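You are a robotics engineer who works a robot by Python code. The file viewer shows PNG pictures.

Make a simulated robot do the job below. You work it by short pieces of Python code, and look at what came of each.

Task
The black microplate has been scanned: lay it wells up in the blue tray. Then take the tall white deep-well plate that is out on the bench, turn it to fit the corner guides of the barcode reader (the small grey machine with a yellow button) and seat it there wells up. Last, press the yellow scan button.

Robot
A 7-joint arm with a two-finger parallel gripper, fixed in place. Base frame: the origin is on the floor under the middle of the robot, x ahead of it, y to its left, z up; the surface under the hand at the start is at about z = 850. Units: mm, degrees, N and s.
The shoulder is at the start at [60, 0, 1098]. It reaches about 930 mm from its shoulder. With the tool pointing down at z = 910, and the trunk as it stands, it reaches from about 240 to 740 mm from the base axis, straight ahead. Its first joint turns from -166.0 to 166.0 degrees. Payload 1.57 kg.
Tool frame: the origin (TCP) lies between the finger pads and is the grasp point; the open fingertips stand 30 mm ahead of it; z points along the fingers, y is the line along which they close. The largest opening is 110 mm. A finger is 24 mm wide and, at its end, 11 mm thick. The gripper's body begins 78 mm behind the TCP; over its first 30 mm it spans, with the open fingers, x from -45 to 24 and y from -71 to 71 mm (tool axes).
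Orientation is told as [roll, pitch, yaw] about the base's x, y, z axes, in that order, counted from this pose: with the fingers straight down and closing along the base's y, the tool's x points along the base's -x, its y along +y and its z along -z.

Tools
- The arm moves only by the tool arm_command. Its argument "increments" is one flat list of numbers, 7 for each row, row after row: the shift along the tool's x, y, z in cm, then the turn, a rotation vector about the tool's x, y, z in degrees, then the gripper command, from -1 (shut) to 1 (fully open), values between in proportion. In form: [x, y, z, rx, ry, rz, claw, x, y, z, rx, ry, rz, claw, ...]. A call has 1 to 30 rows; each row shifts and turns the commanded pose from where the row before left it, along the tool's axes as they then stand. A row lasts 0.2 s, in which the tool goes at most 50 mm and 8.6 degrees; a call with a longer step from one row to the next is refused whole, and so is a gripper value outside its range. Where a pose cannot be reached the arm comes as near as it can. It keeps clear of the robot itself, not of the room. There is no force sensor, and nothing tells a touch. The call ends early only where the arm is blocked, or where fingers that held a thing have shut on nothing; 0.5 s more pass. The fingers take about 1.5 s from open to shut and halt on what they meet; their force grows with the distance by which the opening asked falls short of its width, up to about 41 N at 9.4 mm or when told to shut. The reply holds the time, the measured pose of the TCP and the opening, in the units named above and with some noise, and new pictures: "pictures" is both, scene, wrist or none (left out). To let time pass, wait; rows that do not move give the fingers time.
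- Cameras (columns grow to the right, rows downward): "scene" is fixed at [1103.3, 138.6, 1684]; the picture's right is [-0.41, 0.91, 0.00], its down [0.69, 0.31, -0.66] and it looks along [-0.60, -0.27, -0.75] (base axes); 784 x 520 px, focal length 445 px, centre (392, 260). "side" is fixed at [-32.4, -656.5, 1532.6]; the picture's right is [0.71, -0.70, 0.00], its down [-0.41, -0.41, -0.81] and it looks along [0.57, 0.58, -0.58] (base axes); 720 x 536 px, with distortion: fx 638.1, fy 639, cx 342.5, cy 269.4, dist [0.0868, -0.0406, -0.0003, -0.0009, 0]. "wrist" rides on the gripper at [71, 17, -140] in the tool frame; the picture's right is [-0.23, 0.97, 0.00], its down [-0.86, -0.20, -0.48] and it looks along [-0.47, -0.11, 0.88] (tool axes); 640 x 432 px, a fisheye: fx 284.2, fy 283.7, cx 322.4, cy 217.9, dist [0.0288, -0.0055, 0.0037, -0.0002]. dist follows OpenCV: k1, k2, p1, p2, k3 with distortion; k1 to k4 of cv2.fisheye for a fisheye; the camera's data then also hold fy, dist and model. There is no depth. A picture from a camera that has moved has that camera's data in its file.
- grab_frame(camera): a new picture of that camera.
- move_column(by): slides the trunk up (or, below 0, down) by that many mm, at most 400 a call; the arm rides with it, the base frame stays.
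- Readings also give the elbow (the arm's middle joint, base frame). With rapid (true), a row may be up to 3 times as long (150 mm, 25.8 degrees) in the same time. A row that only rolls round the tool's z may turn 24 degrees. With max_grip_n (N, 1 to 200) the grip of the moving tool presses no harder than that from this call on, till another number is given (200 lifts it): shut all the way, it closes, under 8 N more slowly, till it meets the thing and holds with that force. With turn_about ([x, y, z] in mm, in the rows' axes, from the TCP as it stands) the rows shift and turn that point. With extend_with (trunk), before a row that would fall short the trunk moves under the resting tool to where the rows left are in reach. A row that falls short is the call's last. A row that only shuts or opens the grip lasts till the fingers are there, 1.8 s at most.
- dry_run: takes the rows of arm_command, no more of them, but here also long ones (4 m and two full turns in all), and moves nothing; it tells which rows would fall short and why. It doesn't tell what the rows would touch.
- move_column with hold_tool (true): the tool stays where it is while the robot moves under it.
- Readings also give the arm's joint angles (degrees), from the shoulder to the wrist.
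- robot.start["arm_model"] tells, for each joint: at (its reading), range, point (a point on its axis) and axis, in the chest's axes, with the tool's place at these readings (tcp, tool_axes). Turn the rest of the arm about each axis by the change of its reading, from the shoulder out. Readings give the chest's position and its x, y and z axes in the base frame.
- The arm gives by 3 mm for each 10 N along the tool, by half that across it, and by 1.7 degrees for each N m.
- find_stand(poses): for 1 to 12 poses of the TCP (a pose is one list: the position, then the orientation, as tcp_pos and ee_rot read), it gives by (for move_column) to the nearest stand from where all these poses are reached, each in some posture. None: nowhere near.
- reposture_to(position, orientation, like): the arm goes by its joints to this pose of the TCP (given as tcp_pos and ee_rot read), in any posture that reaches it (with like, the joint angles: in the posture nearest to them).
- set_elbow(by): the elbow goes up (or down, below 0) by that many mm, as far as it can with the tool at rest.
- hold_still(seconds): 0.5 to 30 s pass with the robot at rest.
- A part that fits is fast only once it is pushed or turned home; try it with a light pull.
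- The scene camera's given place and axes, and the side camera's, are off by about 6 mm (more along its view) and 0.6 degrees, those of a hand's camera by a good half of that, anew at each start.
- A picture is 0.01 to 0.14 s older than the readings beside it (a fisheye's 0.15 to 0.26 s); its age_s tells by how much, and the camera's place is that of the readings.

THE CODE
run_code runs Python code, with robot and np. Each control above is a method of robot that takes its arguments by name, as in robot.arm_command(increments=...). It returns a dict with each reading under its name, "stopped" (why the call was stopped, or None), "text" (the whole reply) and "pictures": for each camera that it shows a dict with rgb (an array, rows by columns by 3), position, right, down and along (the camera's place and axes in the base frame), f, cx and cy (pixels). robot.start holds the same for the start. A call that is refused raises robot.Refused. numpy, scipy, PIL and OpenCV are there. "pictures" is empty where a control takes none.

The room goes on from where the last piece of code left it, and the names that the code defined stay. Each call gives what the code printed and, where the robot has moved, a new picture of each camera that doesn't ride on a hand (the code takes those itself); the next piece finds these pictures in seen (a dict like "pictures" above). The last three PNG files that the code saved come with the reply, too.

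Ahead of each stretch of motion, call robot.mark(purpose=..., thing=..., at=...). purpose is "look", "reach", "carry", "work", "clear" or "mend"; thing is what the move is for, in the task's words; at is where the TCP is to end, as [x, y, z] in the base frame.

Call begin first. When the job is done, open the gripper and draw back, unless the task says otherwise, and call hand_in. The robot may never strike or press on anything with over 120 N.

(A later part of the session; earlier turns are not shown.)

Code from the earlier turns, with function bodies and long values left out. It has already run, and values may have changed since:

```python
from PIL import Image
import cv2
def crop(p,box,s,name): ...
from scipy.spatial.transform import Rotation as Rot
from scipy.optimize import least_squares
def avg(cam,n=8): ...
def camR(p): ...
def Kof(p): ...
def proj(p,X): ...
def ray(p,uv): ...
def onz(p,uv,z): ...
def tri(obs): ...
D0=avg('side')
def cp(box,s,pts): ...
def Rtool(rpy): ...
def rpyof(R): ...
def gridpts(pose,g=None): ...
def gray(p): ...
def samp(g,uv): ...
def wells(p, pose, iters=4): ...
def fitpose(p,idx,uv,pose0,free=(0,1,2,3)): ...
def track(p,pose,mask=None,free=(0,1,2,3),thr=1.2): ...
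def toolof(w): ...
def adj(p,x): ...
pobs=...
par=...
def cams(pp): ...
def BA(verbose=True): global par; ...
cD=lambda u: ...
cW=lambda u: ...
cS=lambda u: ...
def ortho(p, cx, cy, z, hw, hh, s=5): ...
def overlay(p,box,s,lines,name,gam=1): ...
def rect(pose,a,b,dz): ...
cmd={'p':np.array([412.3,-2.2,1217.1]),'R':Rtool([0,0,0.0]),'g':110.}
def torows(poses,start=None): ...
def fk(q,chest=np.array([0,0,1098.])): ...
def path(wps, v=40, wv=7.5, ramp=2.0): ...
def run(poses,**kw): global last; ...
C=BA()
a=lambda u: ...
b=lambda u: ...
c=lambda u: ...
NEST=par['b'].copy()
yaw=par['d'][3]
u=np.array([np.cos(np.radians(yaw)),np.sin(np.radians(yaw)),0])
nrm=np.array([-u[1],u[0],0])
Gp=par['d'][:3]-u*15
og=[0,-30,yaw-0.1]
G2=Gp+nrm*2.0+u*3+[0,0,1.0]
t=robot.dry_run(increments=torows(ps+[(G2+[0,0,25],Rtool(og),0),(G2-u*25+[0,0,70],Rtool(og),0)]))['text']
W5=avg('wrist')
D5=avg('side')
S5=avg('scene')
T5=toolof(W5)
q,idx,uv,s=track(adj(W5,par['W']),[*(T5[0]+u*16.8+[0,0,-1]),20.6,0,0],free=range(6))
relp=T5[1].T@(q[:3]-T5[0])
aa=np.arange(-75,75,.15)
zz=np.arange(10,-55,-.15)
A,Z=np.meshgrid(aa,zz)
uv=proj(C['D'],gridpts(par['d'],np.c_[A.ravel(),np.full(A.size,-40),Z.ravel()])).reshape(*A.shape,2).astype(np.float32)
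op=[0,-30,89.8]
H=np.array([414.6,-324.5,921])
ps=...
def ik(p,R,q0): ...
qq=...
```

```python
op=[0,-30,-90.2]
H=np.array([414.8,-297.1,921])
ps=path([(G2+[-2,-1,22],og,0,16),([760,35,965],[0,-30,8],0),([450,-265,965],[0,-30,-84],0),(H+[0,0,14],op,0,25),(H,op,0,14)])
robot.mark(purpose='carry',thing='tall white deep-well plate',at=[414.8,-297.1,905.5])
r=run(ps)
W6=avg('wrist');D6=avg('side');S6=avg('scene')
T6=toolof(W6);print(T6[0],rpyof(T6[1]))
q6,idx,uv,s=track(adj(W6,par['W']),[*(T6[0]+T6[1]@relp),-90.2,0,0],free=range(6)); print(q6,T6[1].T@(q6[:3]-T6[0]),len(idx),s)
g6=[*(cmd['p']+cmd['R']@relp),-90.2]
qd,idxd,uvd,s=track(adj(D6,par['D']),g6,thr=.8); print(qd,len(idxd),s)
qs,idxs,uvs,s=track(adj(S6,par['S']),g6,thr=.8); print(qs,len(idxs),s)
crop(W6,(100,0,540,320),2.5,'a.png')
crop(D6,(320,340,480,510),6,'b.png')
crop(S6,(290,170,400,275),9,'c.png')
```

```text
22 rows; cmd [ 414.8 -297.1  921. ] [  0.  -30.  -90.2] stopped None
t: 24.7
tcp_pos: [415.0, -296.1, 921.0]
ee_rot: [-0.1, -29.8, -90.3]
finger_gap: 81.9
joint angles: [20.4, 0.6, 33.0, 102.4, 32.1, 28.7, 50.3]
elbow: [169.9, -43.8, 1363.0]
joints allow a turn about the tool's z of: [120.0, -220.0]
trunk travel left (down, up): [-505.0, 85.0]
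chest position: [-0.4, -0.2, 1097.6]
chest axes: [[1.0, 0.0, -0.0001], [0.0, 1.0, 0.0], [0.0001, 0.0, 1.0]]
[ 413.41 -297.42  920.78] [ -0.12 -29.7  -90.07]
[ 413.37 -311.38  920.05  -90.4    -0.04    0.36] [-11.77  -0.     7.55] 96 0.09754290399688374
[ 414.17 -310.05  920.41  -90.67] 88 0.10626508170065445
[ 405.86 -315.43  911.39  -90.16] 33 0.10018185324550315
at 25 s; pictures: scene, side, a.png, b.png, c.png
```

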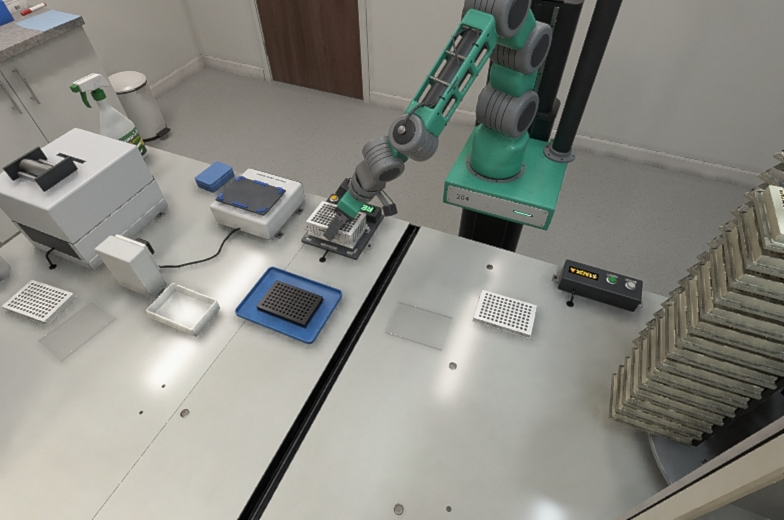

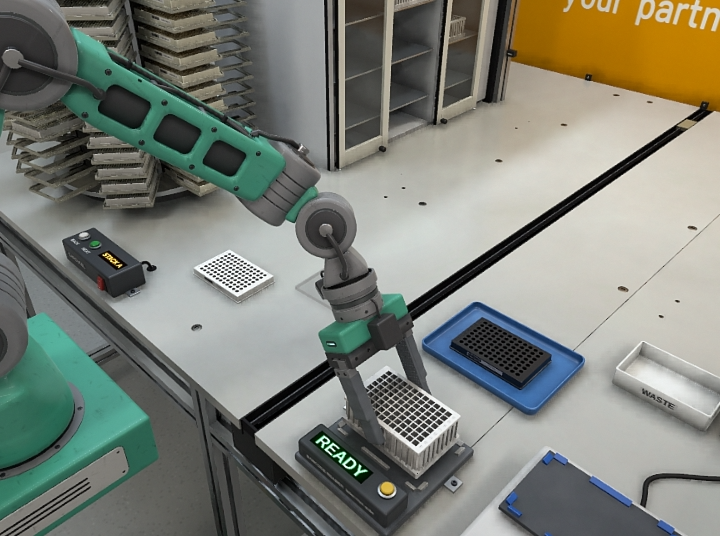

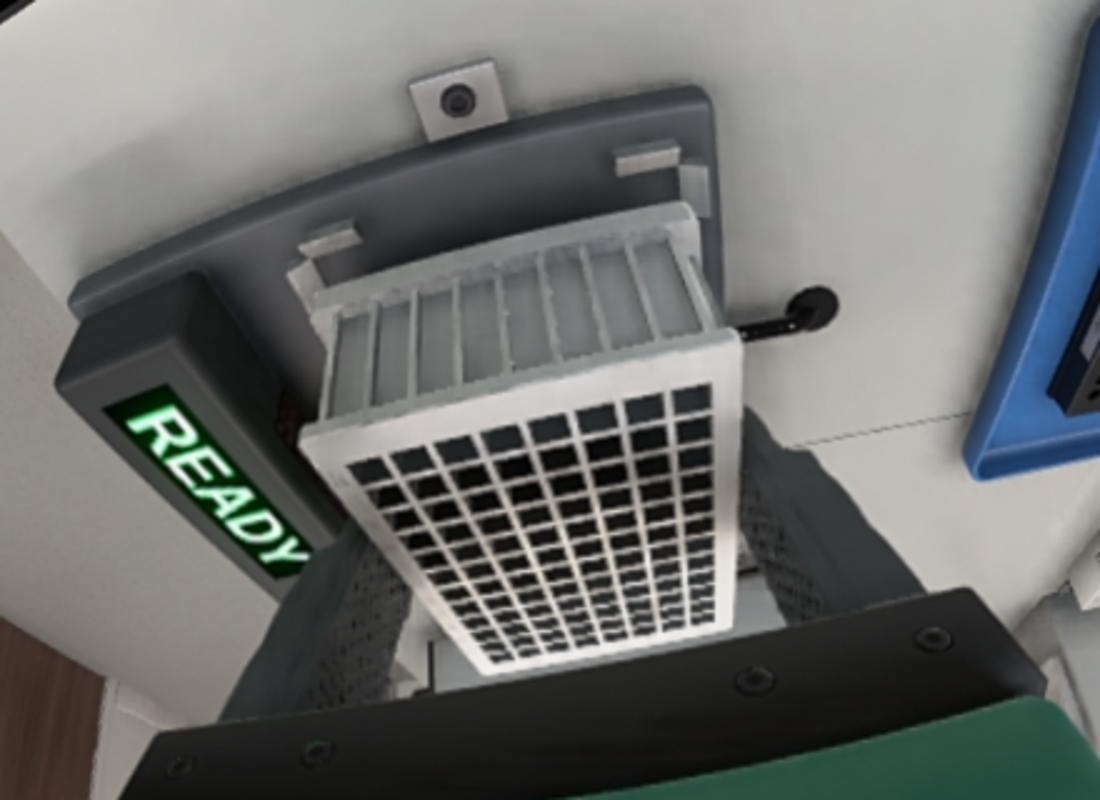

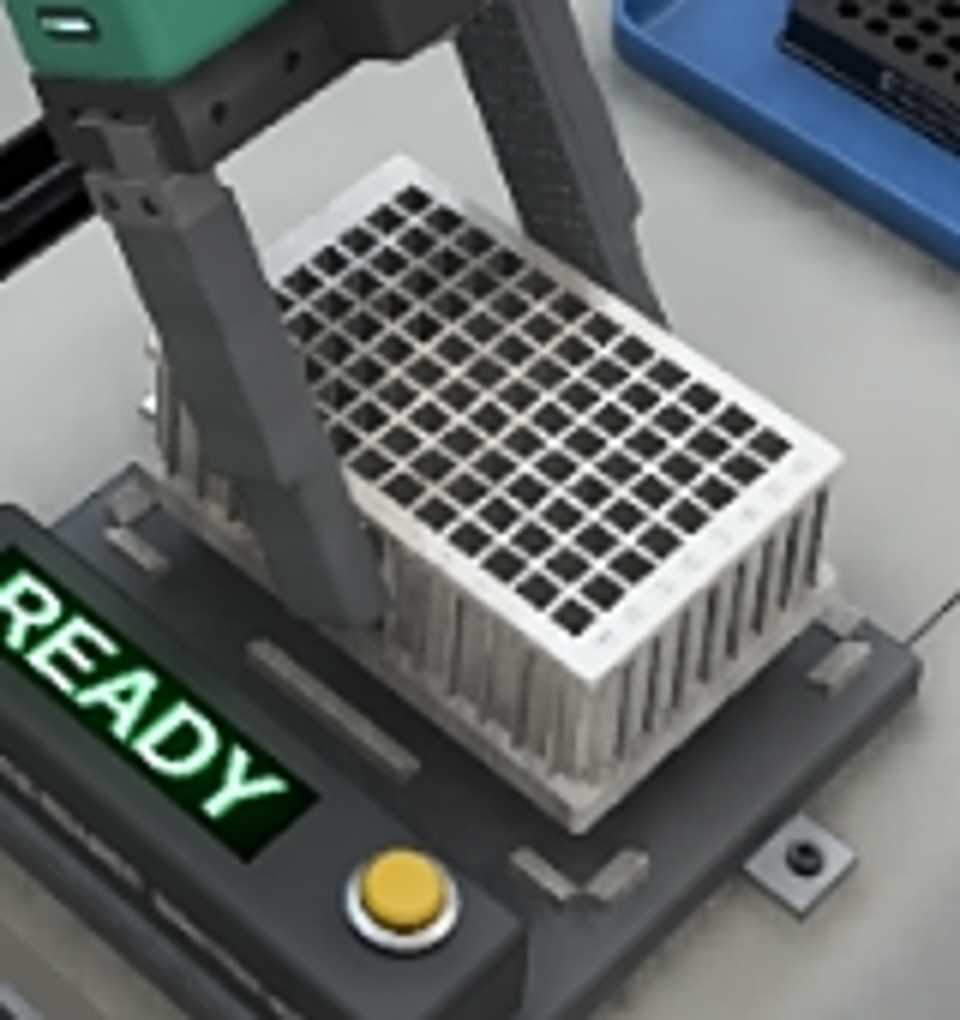

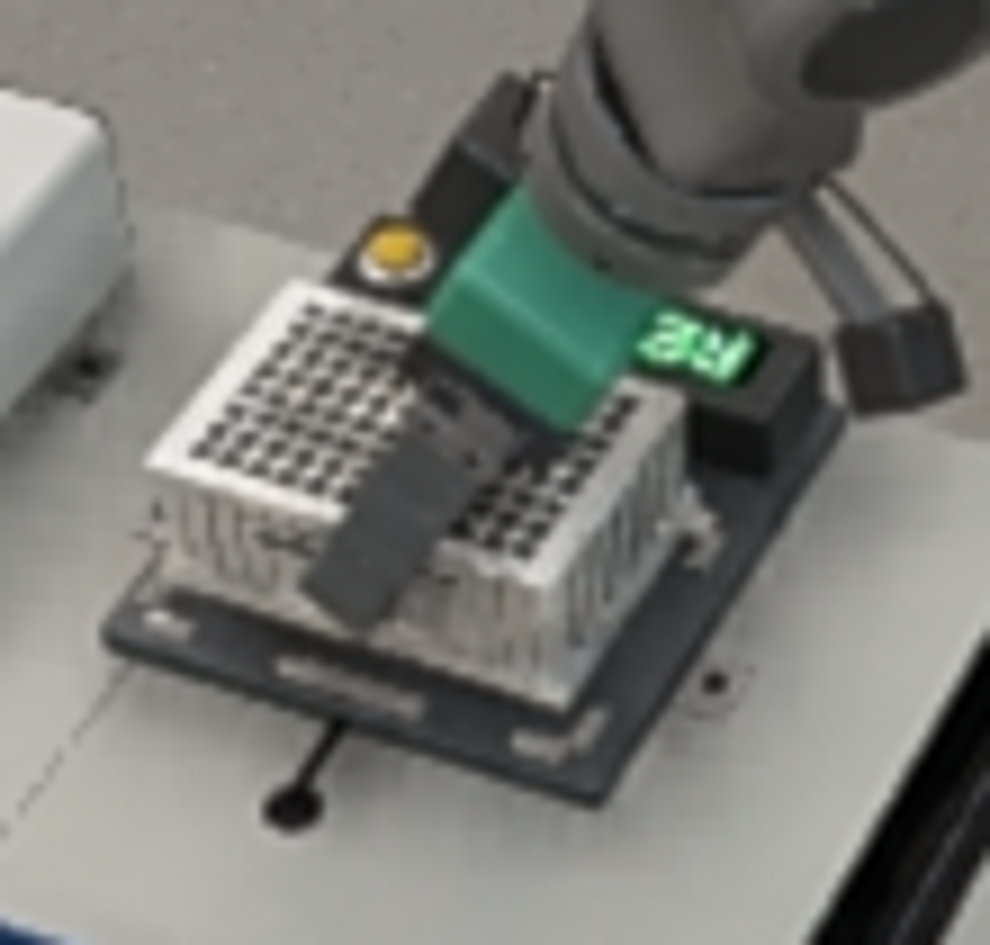

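```python
# mask wells hidden by the near finger
uvall=proj(C['D'],gridpts(qd)); cc=(uvall+.5-[320,340])*6
mask=cc[:,0]>(270+(cc[:,1]-290)*0.42+28)
qd,idxd,uvd,s=track(adj(D6,par['D']),qd,mask=mask,thr=.8); print(qd,len(idxd),s)
top=cp((320,340),6,[(398,152),(845,458),(586,683)]); topS=cp((290,170),9,[(143,463),(543,588),(292,280)])
print(tri([(C['D'],top[0]),(C['S'],topS[1])]),tri([(C['D'],top[1]),(C['S'],topS[0])]),tri([(C['D'],top[2]),(C['S'],topS[2])]))
Wc=adj(W6,par['W'])
print('screw',onz(Wc,cp((100,0),2.5,(457,101)),854),onz(C['W1'],cp((230,45),5,(335,88)),854),onz(C['D'],cp((330,380),8,(171,201)),854))
print('grommet',onz(Wc,cp((100,0),2.5,(812,309)),850),onz(C['W1'],cp((0,0),2,(828,287)),850),onz(C['D'],cp((330,380),8,(876,234)),850))
print('guides',onz(Wc,cp((100,0),2.5,[(298,247),(353,226),(615,157),(679,146)]),866.1))
L=[(rect(NEST,63.9,42.75,-14.4),(255,0,0)),(rect(qd,63.9,42.75,-44),(0,255,255)),(rect(qd,62.5,41.3,0),(0,255,255)),(rect(qd,63.9,42.75,861.05-qd[2]),(0,255,0))]
overlay(adj(D6,par['D']),(330,355,480,500),7,L,'a.png')
aa=np.arange(75,-75,-.15); zz=np.arange(10,-55,-.15); A,Z=np.meshgrid(aa,zz)
uv=proj(C['S'],gridpts(qd,np.c_[A.ravel(),np.full(A.size,40),Z.ravel()])).reshape(*A.shape,2).astype(np.float32)
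Image.fromarray(cv2.remap(S6['rgb'],uv[...,0],uv[...,1],cv2.INTER_CUBIC)).save('b.png')
```

```text
[ 413.94 -310.21  920.71  -90.67] 85 0.09316939788083928
(array([ 455.27, -248.91,  920.68]), [array([0.7, 0.1]), array([ 0.4, -0.1])]) (array([ 454.21, -372.5 ,  919.41]), [array([0.3, 0. ]), array([ 0.1, -0. ])]) (array([ 372.25, -371.21,  919.75]), [array([0.4, 0.1]), array([ 0.2, -0. ])])
screw [[ 413.24 -222.23  854.  ]] [[ 414.31 -221.87  854.  ]] [[ 414.33 -221.5   854.  ]]
grommet [[ 497.81 -310.59  850.  ]] [[ 498.27 -310.94  850.  ]] [[ 498.68 -311.51  850.  ]]
guides [[ 369.45 -239.76  866.1 ]
 [ 383.61 -239.16  866.1 ]
 [ 443.41 -239.16  866.1 ]
 [ 457.63 -239.43  866.1 ]]
at 25 s; pictures: a.png, b.png
```

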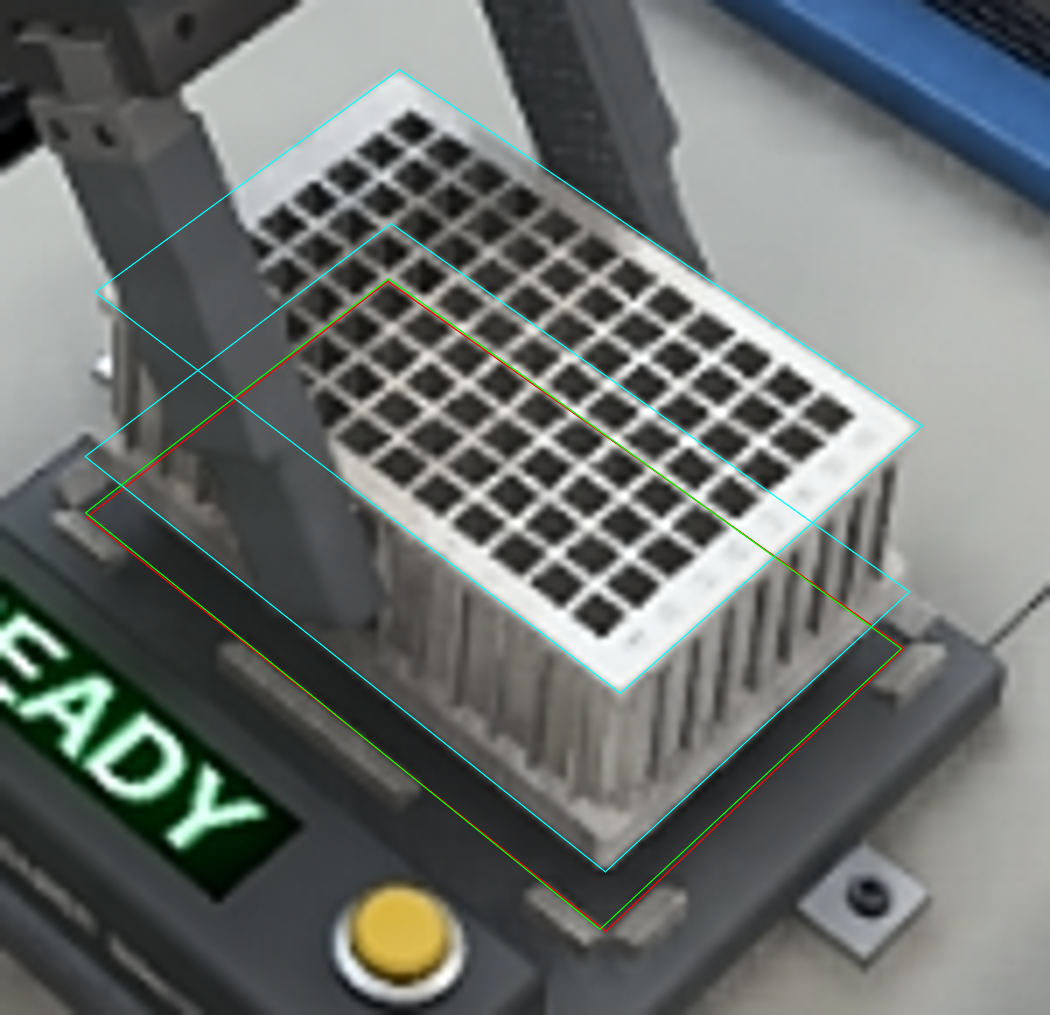

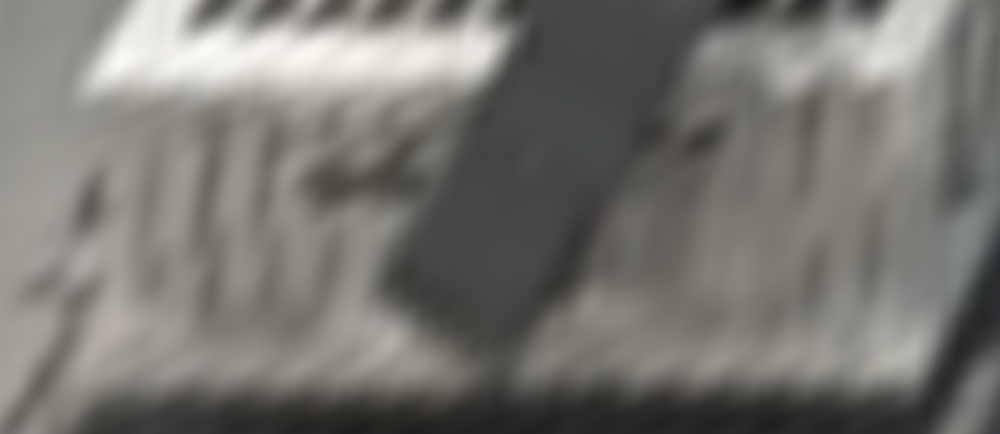

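```python
op=[0,-30.3,-89.9]
Pl=np.array([414.6,-297.2,904.5])
robot.mark(purpose='carry',thing='tall white deep-well plate',at=list(map(float,Pl)))
r=run(path([(Pl,op,0,6)],ramp=1))
W7=avg('wrist');D7=avg('side')
T7=toolof(W7);print(T7[0],rpyof(T7[1]))
q7,idx,uv,s=track(adj(W7,par['W']),[*(T7[0]+T7[1]@relp),-90.2,0,0],free=range(6)); print(q7,T7[1].T@(q7[:3]-T7[0]),len(idx),s)
qd7,idxd,uvd,s=track(adj(D7,par['D']),[413.8,-310.4,905,-90.3],mask=mask,thr=.8); print(qd7,len(idxd),s)
crop(W7,(100,0,540,320),2.5,'a.png')
crop(D7,(320,340,480,510),6,'b.png')
```

```text
4 rows; cmd [ 414.6 -297.2  904.5] [  0.  -30.3 -89.9] stopped None
t: 25.8
tcp_pos: [413.8, -297.0, 905.9]
ee_rot: [0.1, -30.2, -90.0]
finger_gap: 81.9
joint angles: [20.4, 1.9, 34.2, 102.2, 31.7, 26.3, 51.4]
elbow: [182.0, -42.3, 1358.9]
joints allow a turn about the tool's z of: [120.0, -220.0]
trunk travel left (down, up): [-505.0, 85.0]
chest position: [-0.8, -0.0, 1097.8]
chest axes: [[1.0, 0.0, 0.0003], [0.0, 1.0, -0.0002], [-0.0003, 0.0002, 1.0]]
[ 412.88 -296.23  906.52] [ -0.07 -30.2  -89.88]
[ 412.9  -310.17  905.93  -90.18    0.02   -0.14] [-11.75  -0.     7.53] 96 0.10084055349735496
[ 414.91 -309.6   903.63  -90.3 ] 85 0.08079266236919995
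at 26 s; pictures: scene, side, a.png, b.png
```

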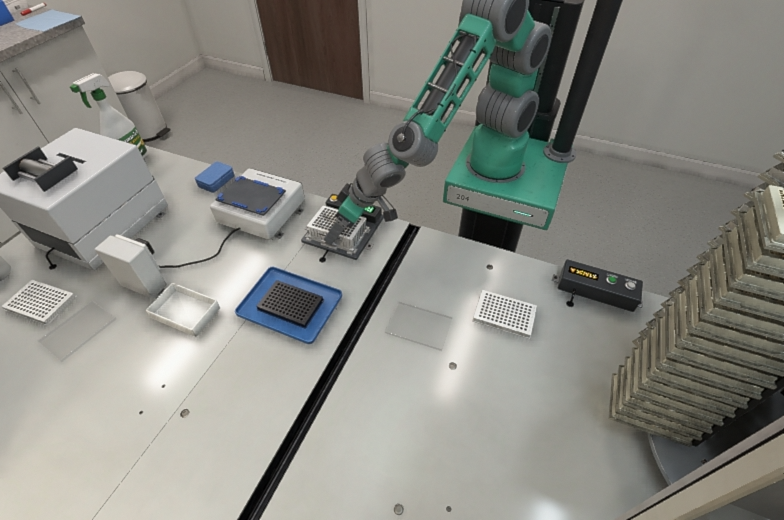

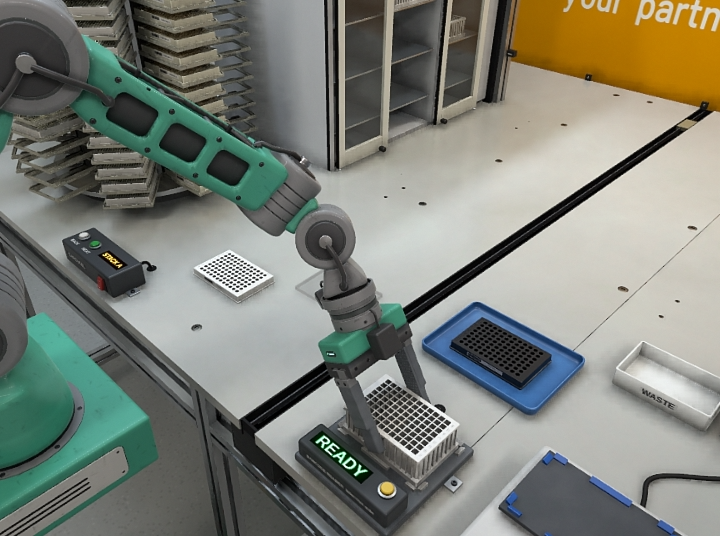

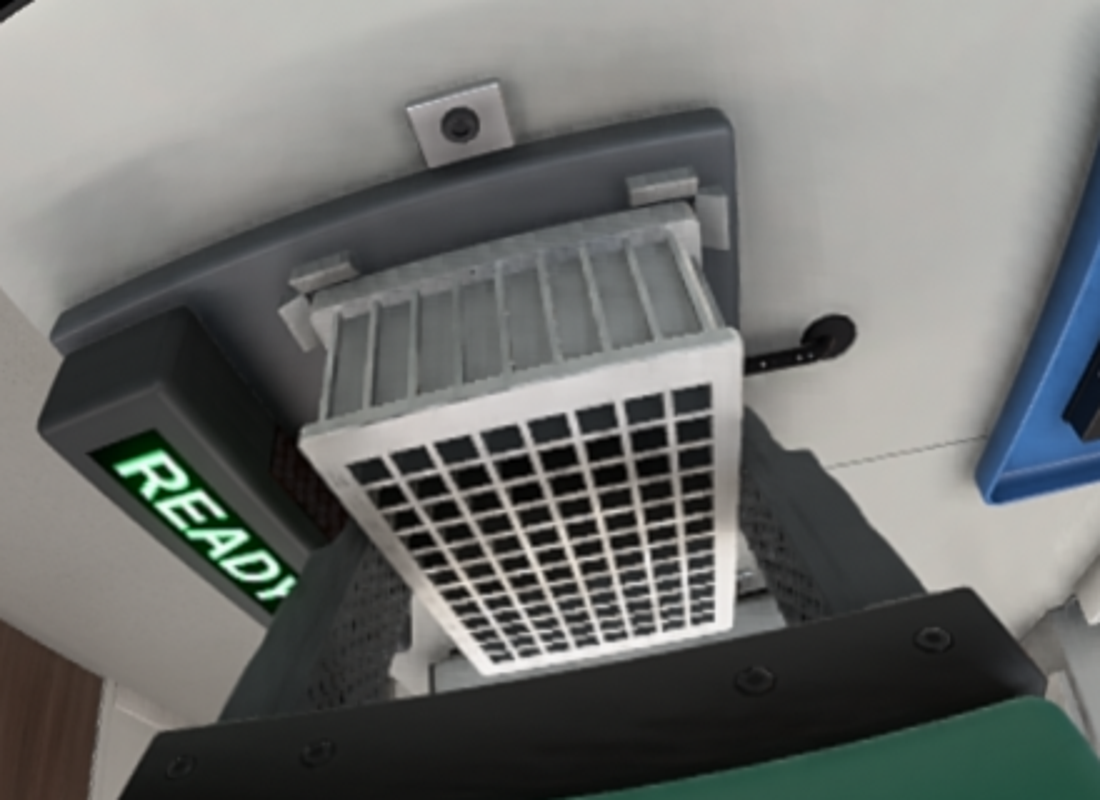

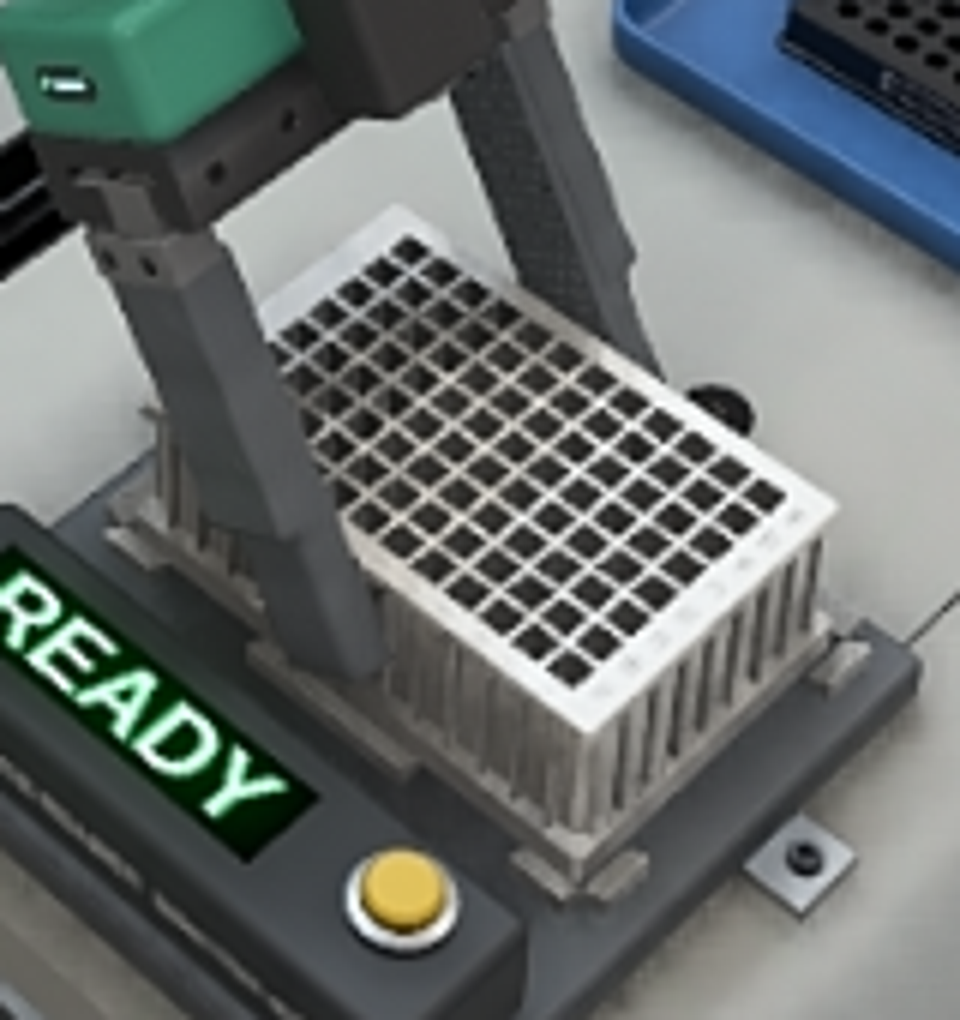

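```python
robot.mark(purpose='clear',thing='tall white deep-well plate',at=[414.6,-299,952])
ps=[(cmd['p'],cmd['R'],99)]; cmd['g']=99
ps+=path([([414.6,-299,952],[0,-24,-90],99,25)],ramp=1)
r=run(ps)
ob=[0,0,-90]
B=np.array([326.6,-365.9,942])
robot.mark(purpose='reach',thing='yellow scan button',at=list(map(float,B)))
ps=path([([385,-322,962],[0,-15,-90],40,22),([334,-360,958],[0,-2,-90],0,20),(B,ob,0,12)])
print(robot.dry_run(increments=torows(ps))['text'])
r=run(ps)
W8=avg('wrist');D8=avg('side');S8=avg('scene')
T8=toolof(W8);print(T8[0],rpyof(T8[1]))
qs,idxs,uvs,s=track(adj(S8,par['S']),[413.8,-310.4,905,-90.3],free=(0,1,3),thr=.8); print(qs,len(idxs),s)
crop(W8,(100,0,540,320),2.5,'a.png')
crop(D8,(320,360,480,530),6,'b.png')
crop(S8,(290,160,400,265),9,'c.png')
```

```text
4 rows; cmd [ 414.6 -299.   952. ] [ -0. -24. -90.] stopped None
t: 27.5
tcp_pos: [415.3, -297.3, 951.4]
ee_rot: [0.1, -23.8, -89.7]
finger_gap: 99.2
joint angles: [24.4, -1.6, 29.8, 101.1, 27.3, 37.0, 46.2]
elbow: [154.1, -43.9, 1376.4]
joints allow a turn about the tool's z of: [120.0, -220.0]
trunk travel left (down, up): [-505.0, 85.0]
chest position: [-0.3, -0.3, 1097.6]
chest axes: [[1.0, 0.0, -0.0002], [0.0, 1.0, 0.0001], [0.0002, -0.0001, 1.0]]
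every row is in reach
9 rows; cmd [ 326.6 -365.9  942. ] [  0.   0. -90.] stopped None
t: 29.9
tcp_pos: [325.6, -365.9, 941.2]
ee_rot: [0.0, 0.1, -90.2]
finger_gap: 28.4
joint angles: [54.1, 5.2, 26.7, 93.2, -0.1, 55.0, 36.2]
elbow: [134.3, -103.8, 1366.1]
joints allow a turn about the tool's z of: [130.0, -200.0]
trunk travel left (down, up): [-505.0, 85.0]
chest position: [-0.6, -0.1, 1097.7]
chest axes: [[1.0, 0.0, 0.0001], [0.0, 1.0, -0.0001], [-0.0001, 0.0001, 1.0]]
[ 323.37 -366.86  940.55] [ -0.15   0.12 -90.08]
[ 413.72 -310.26  905.    -90.03] 81 0.1151504393081297
at 31 s; pictures: scene, side, a.png, b.png, c.png
```

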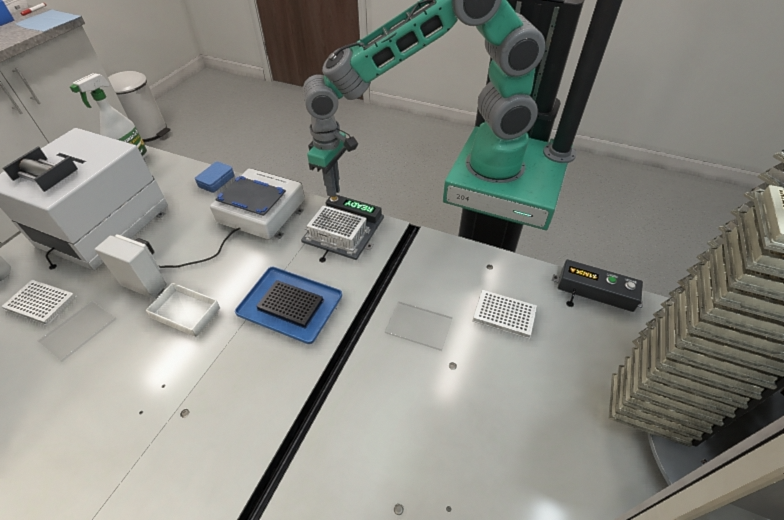

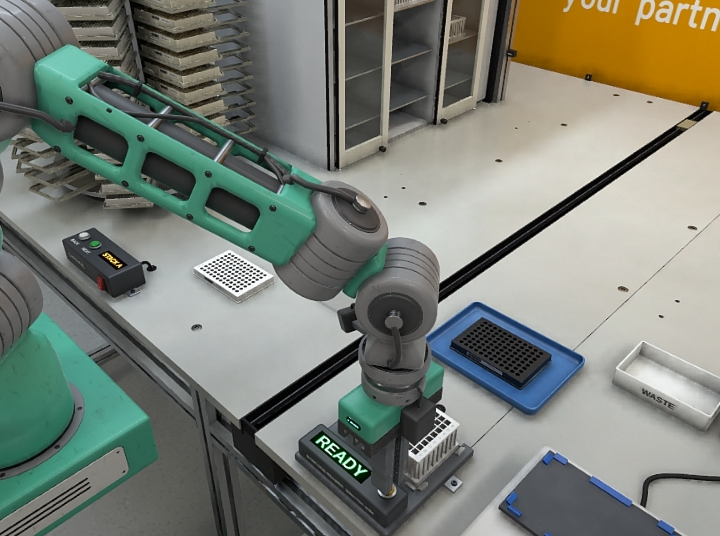

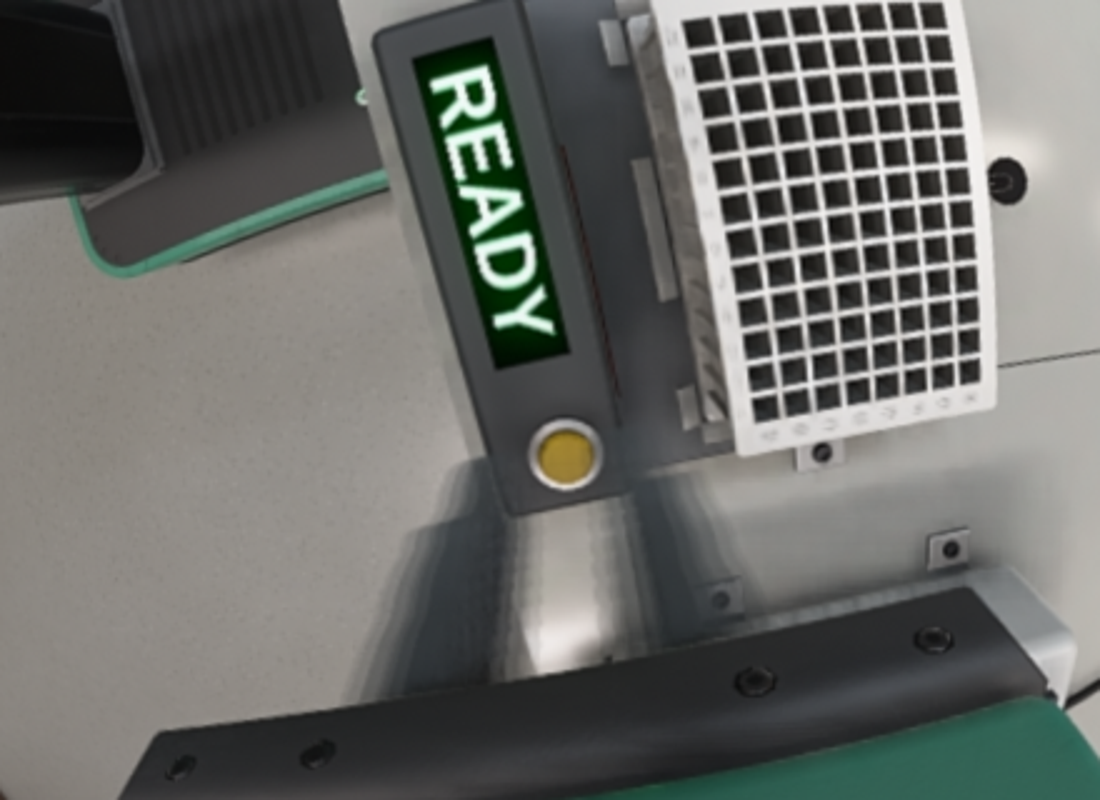

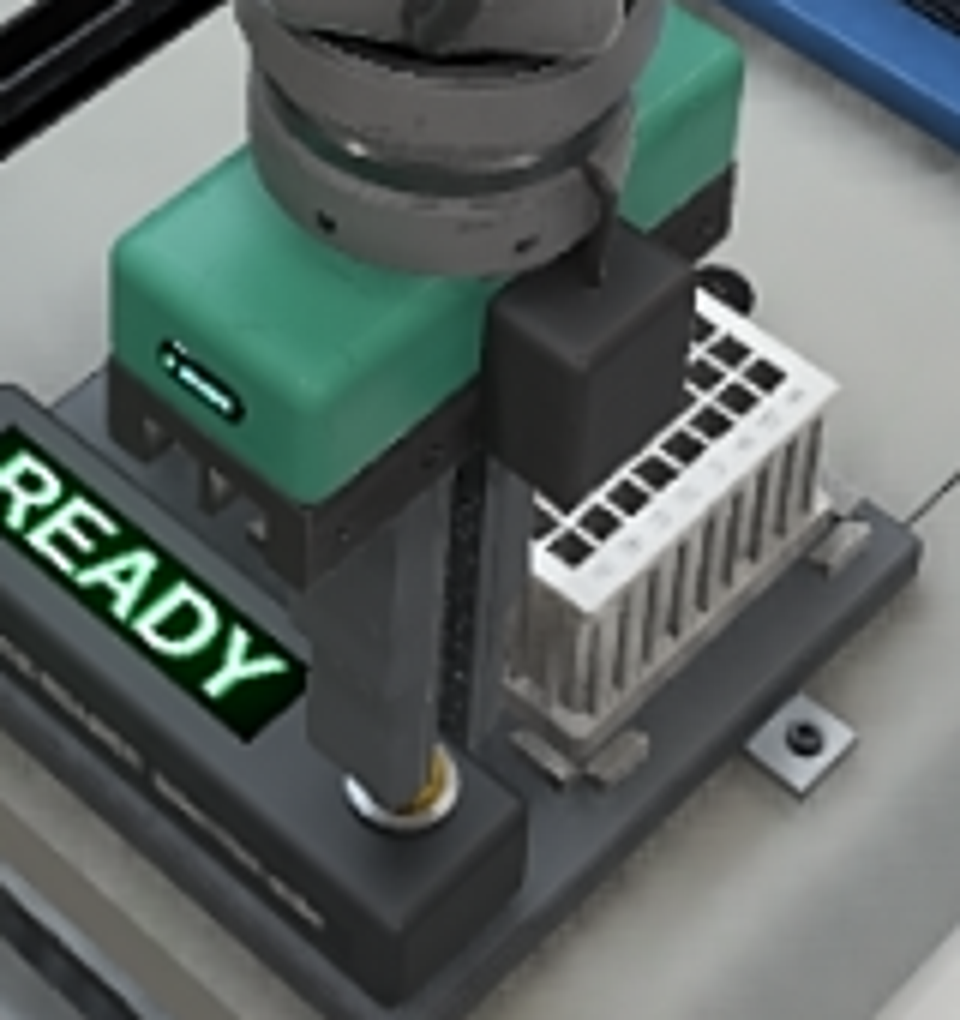

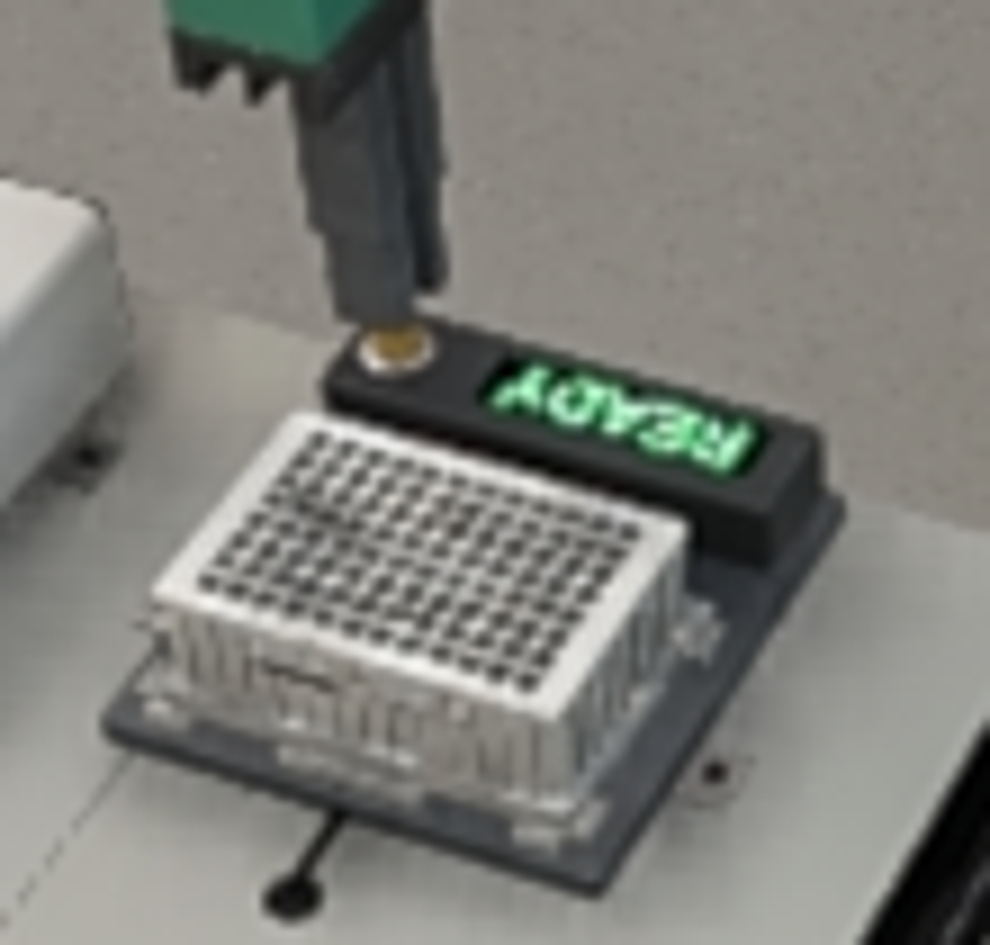

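```python
W9=avg('wrist',4);T9=toolof(W9)
Wc=adj(W8,par['W'])
q8,idx,uv,s=track(Wc,[412,-311,904,-90.1,0,0],free=range(6)); print(q8,len(idx),s)
off=np.array([413.8,-310.4,905])-q8[:3]; print('true tcp',T8[0]+off)
Wc2=dict(Wc);Wc2['position']=Wc['position']+off
print(tri([(Wc2,cp((100,0),2.5,(566,459))),(C['D'],pobs[0][2]),(C['S'],pobs[2][2])]))
crop(W9,(100,0,540,320),2,'a.png')
```

```text
[ 413.25 -311.31  903.31  -90.12    0.5    -0.13] 96 0.08177477098323672
true tcp [ 323.92 -365.95  942.25]
(array([ 325.21, -365.85,  897.  ]), [array([-0.1,  0.3]), array([-0.1, -0.1]), array([-0. ,  0.1])])
at 31 s; pictures: a.png
```

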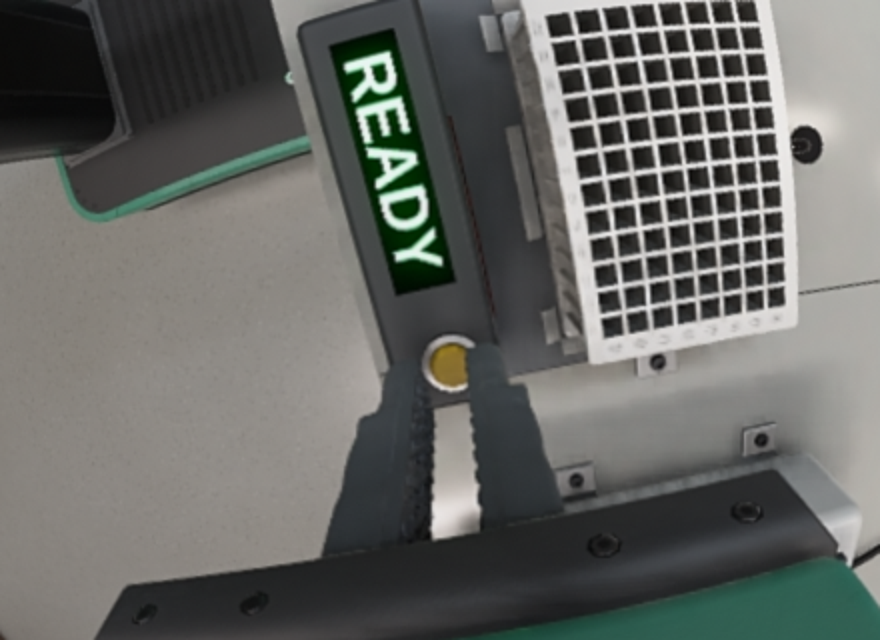

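```python
Pb=np.array([327.6,-365.8,921.5])
robot.mark(purpose='work',thing='yellow scan button',at=list(map(float,Pb)))
ps=[(cmd['p'],cmd['R'],0)]+path([(Pb,ob,0,6)],ramp=1)
r=run(ps)
Wa=avg('wrist',3);Da=avg('side',3)
crop(Wa,(100,0,540,320),2,'a.png')
crop(Da,(300,400,440,536),7,'b.png')
```

```text
6 rows; cmd [ 327.6 -365.8  921.5] [  0.   0. -90.] stopped None
t: 32.2
tcp_pos: [326.9, -366.4, 925.7]
ee_rot: [-0.1, 0.2, -90.3]
finger_gap: 0.8
joint angles: [53.9, 6.8, 27.5, 92.8, 0.1, 53.2, 36.2]
elbow: [139.2, -109.6, 1361.4]
joints allow a turn about the tool's z of: [130.0, -200.0]
trunk travel left (down, up): [-505.0, 85.0]
chest position: [-1.1, -0.4, 1097.4]
chest axes: [[1.0, -0.0002, 0.0008], [0.0002, 1.0, -0.0007], [-0.0008, 0.0007, 1.0]]
at 32 s; pictures: scene, side, a.png, b.png
```

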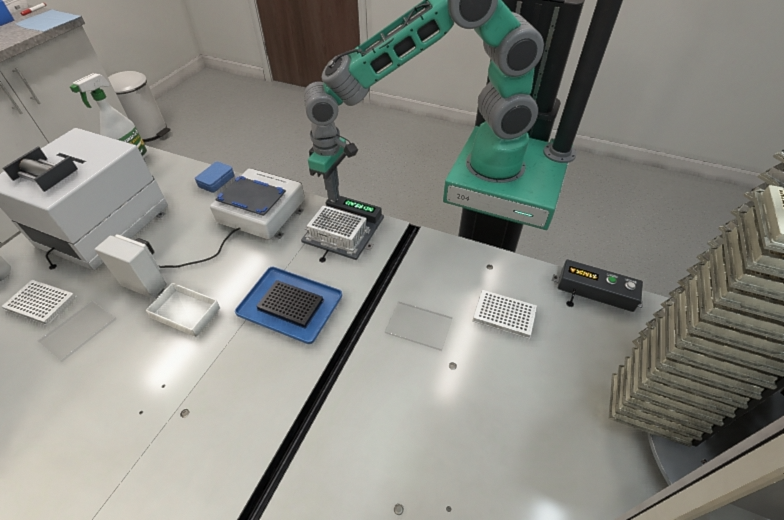

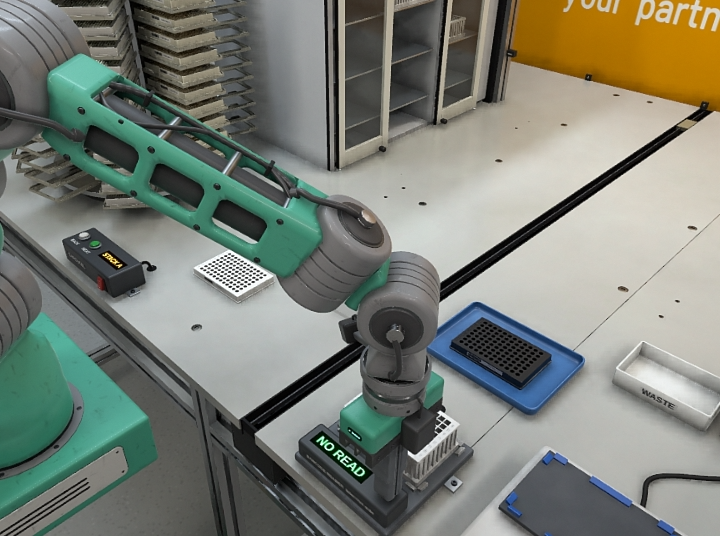

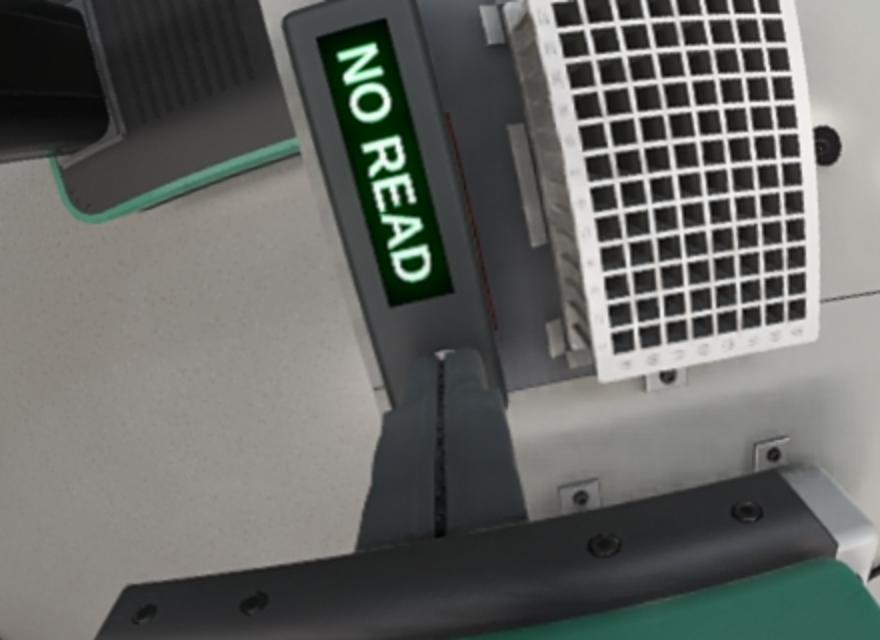

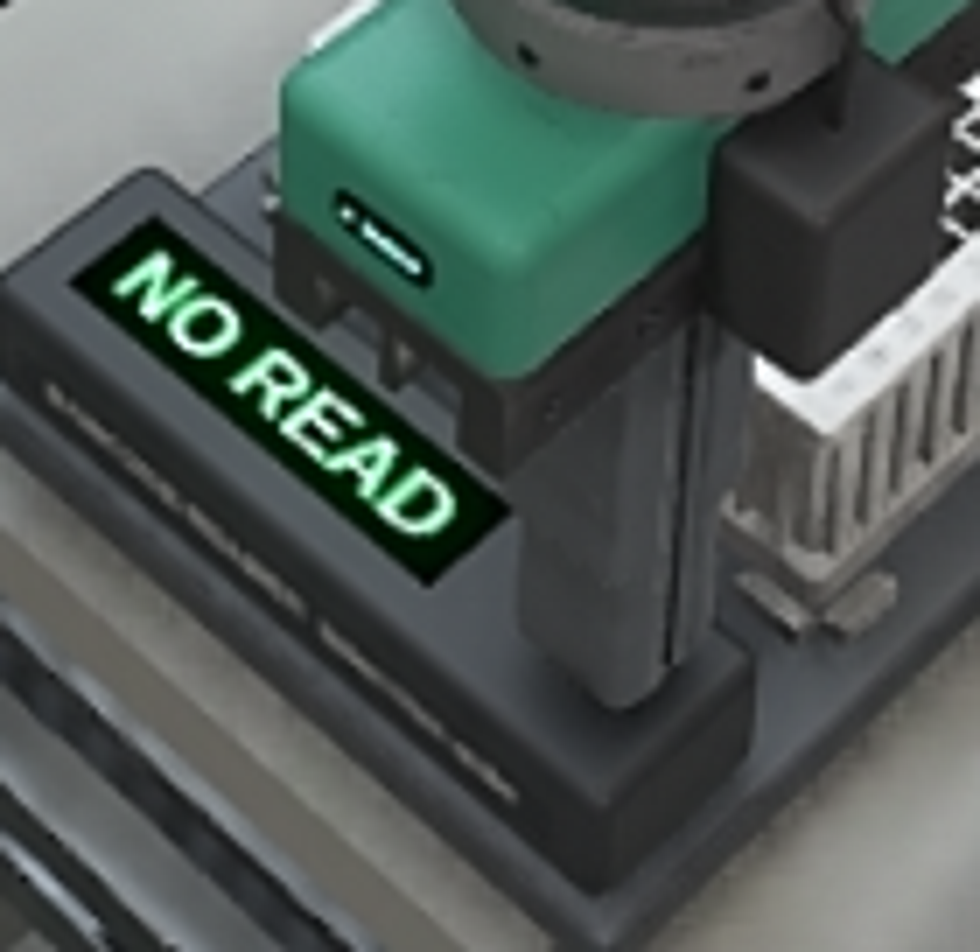

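```python
o=[0,0,-90.0]
M=np.array([415.3,-310.9,905])
robot.mark(purpose='mend',thing='tall white deep-well plate',at=list(map(float,M)))
ps=path([([328,-365.5,938],o,0,14),([350,-352,958],o,80,18),([405,-317,958],o,99,18),([415.3,-310.9,946],o,99,14)])
r=run(ps)
```

```text
10 rows; cmd [ 415.3 -310.9  946. ] [  0.   0. -90.] stopped None
t: 34.6
tcp_pos: [416.6, -310.9, 943.9]
ee_rot: [-0.1, -0.1, -90.1]
finger_gap: 98.7
joint angles: [41.1, 8.9, 25.6, 88.8, 0.3, 56.8, 48.8]
elbow: [168.2, -95.0, 1357.4]
joints allow a turn about the tool's z of: [120.0, -220.0]
trunk travel left (down, up): [-505.0, 85.0]
chest position: [0.2, 1.0, 1097.8]
chest axes: [[1.0, 0.0, 0.0], [0.0, 1.0, 0.0], [0.0, 0.0, 1.0]]
at 35 s; pictures: scene, side
```

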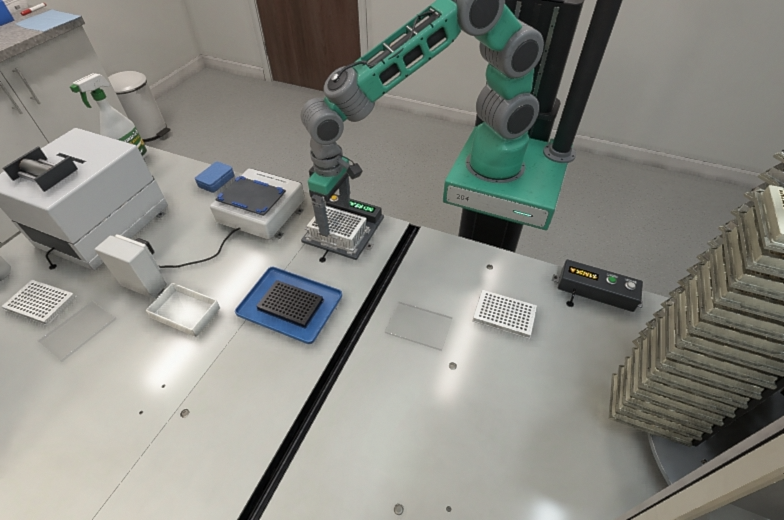

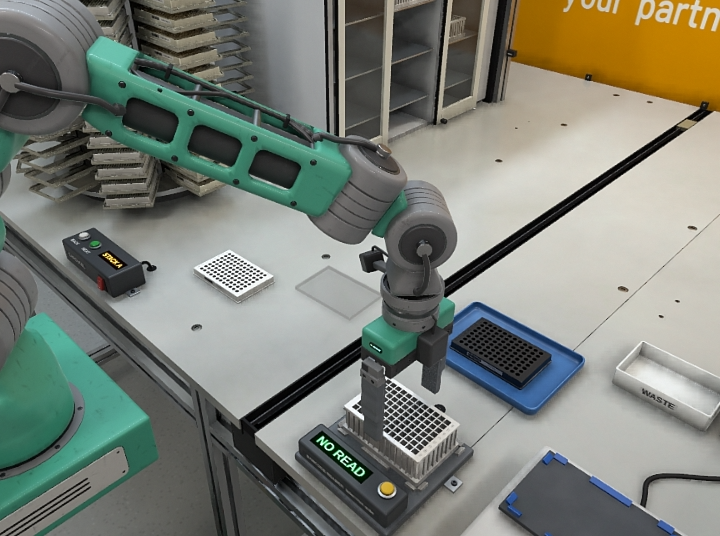

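```python
Wb=avg('wrist');Tb=toolof(Wb);Db=avg('side')
qb,idx,uv,s=track(adj(Wb,par['W']),[414.5,-310.4,904.5,-90.1,0,0],free=range(6)); print(Tb[0],rpyof(Tb[1]),qb,qb[:3]-Tb[0],len(idx),s)
print(robot.dry_run(increments=torows([(M,Rtool(o),99),(M+[0,0,42],Rtool(o),0),(M+[0,0,42],Rtool([0,0,0]),0),(M+[0,0,42],Rtool([0,0,90]),0),(M,Rtool([0,0,90]),0),([326,-366,960],Rtool([0,0,90]),0),([326,-366,921],Rtool([0,0,90]),0)]))['text'])
crop(Wb,(100,0,540,320),2.5,'a.png')
crop(Db,(320,360,480,530),6,'b.png')
```

```text
[ 414.82 -311.9   946.57] [ -0.2   -0.01 -89.98] [ 415.74 -309.63  904.51  -90.01   -0.05   -0.57] [  0.92   2.27 -42.06] 96 0.09140531526426028
every row is in reach
at 35 s; pictures: scene, side, a.png, b.png
```

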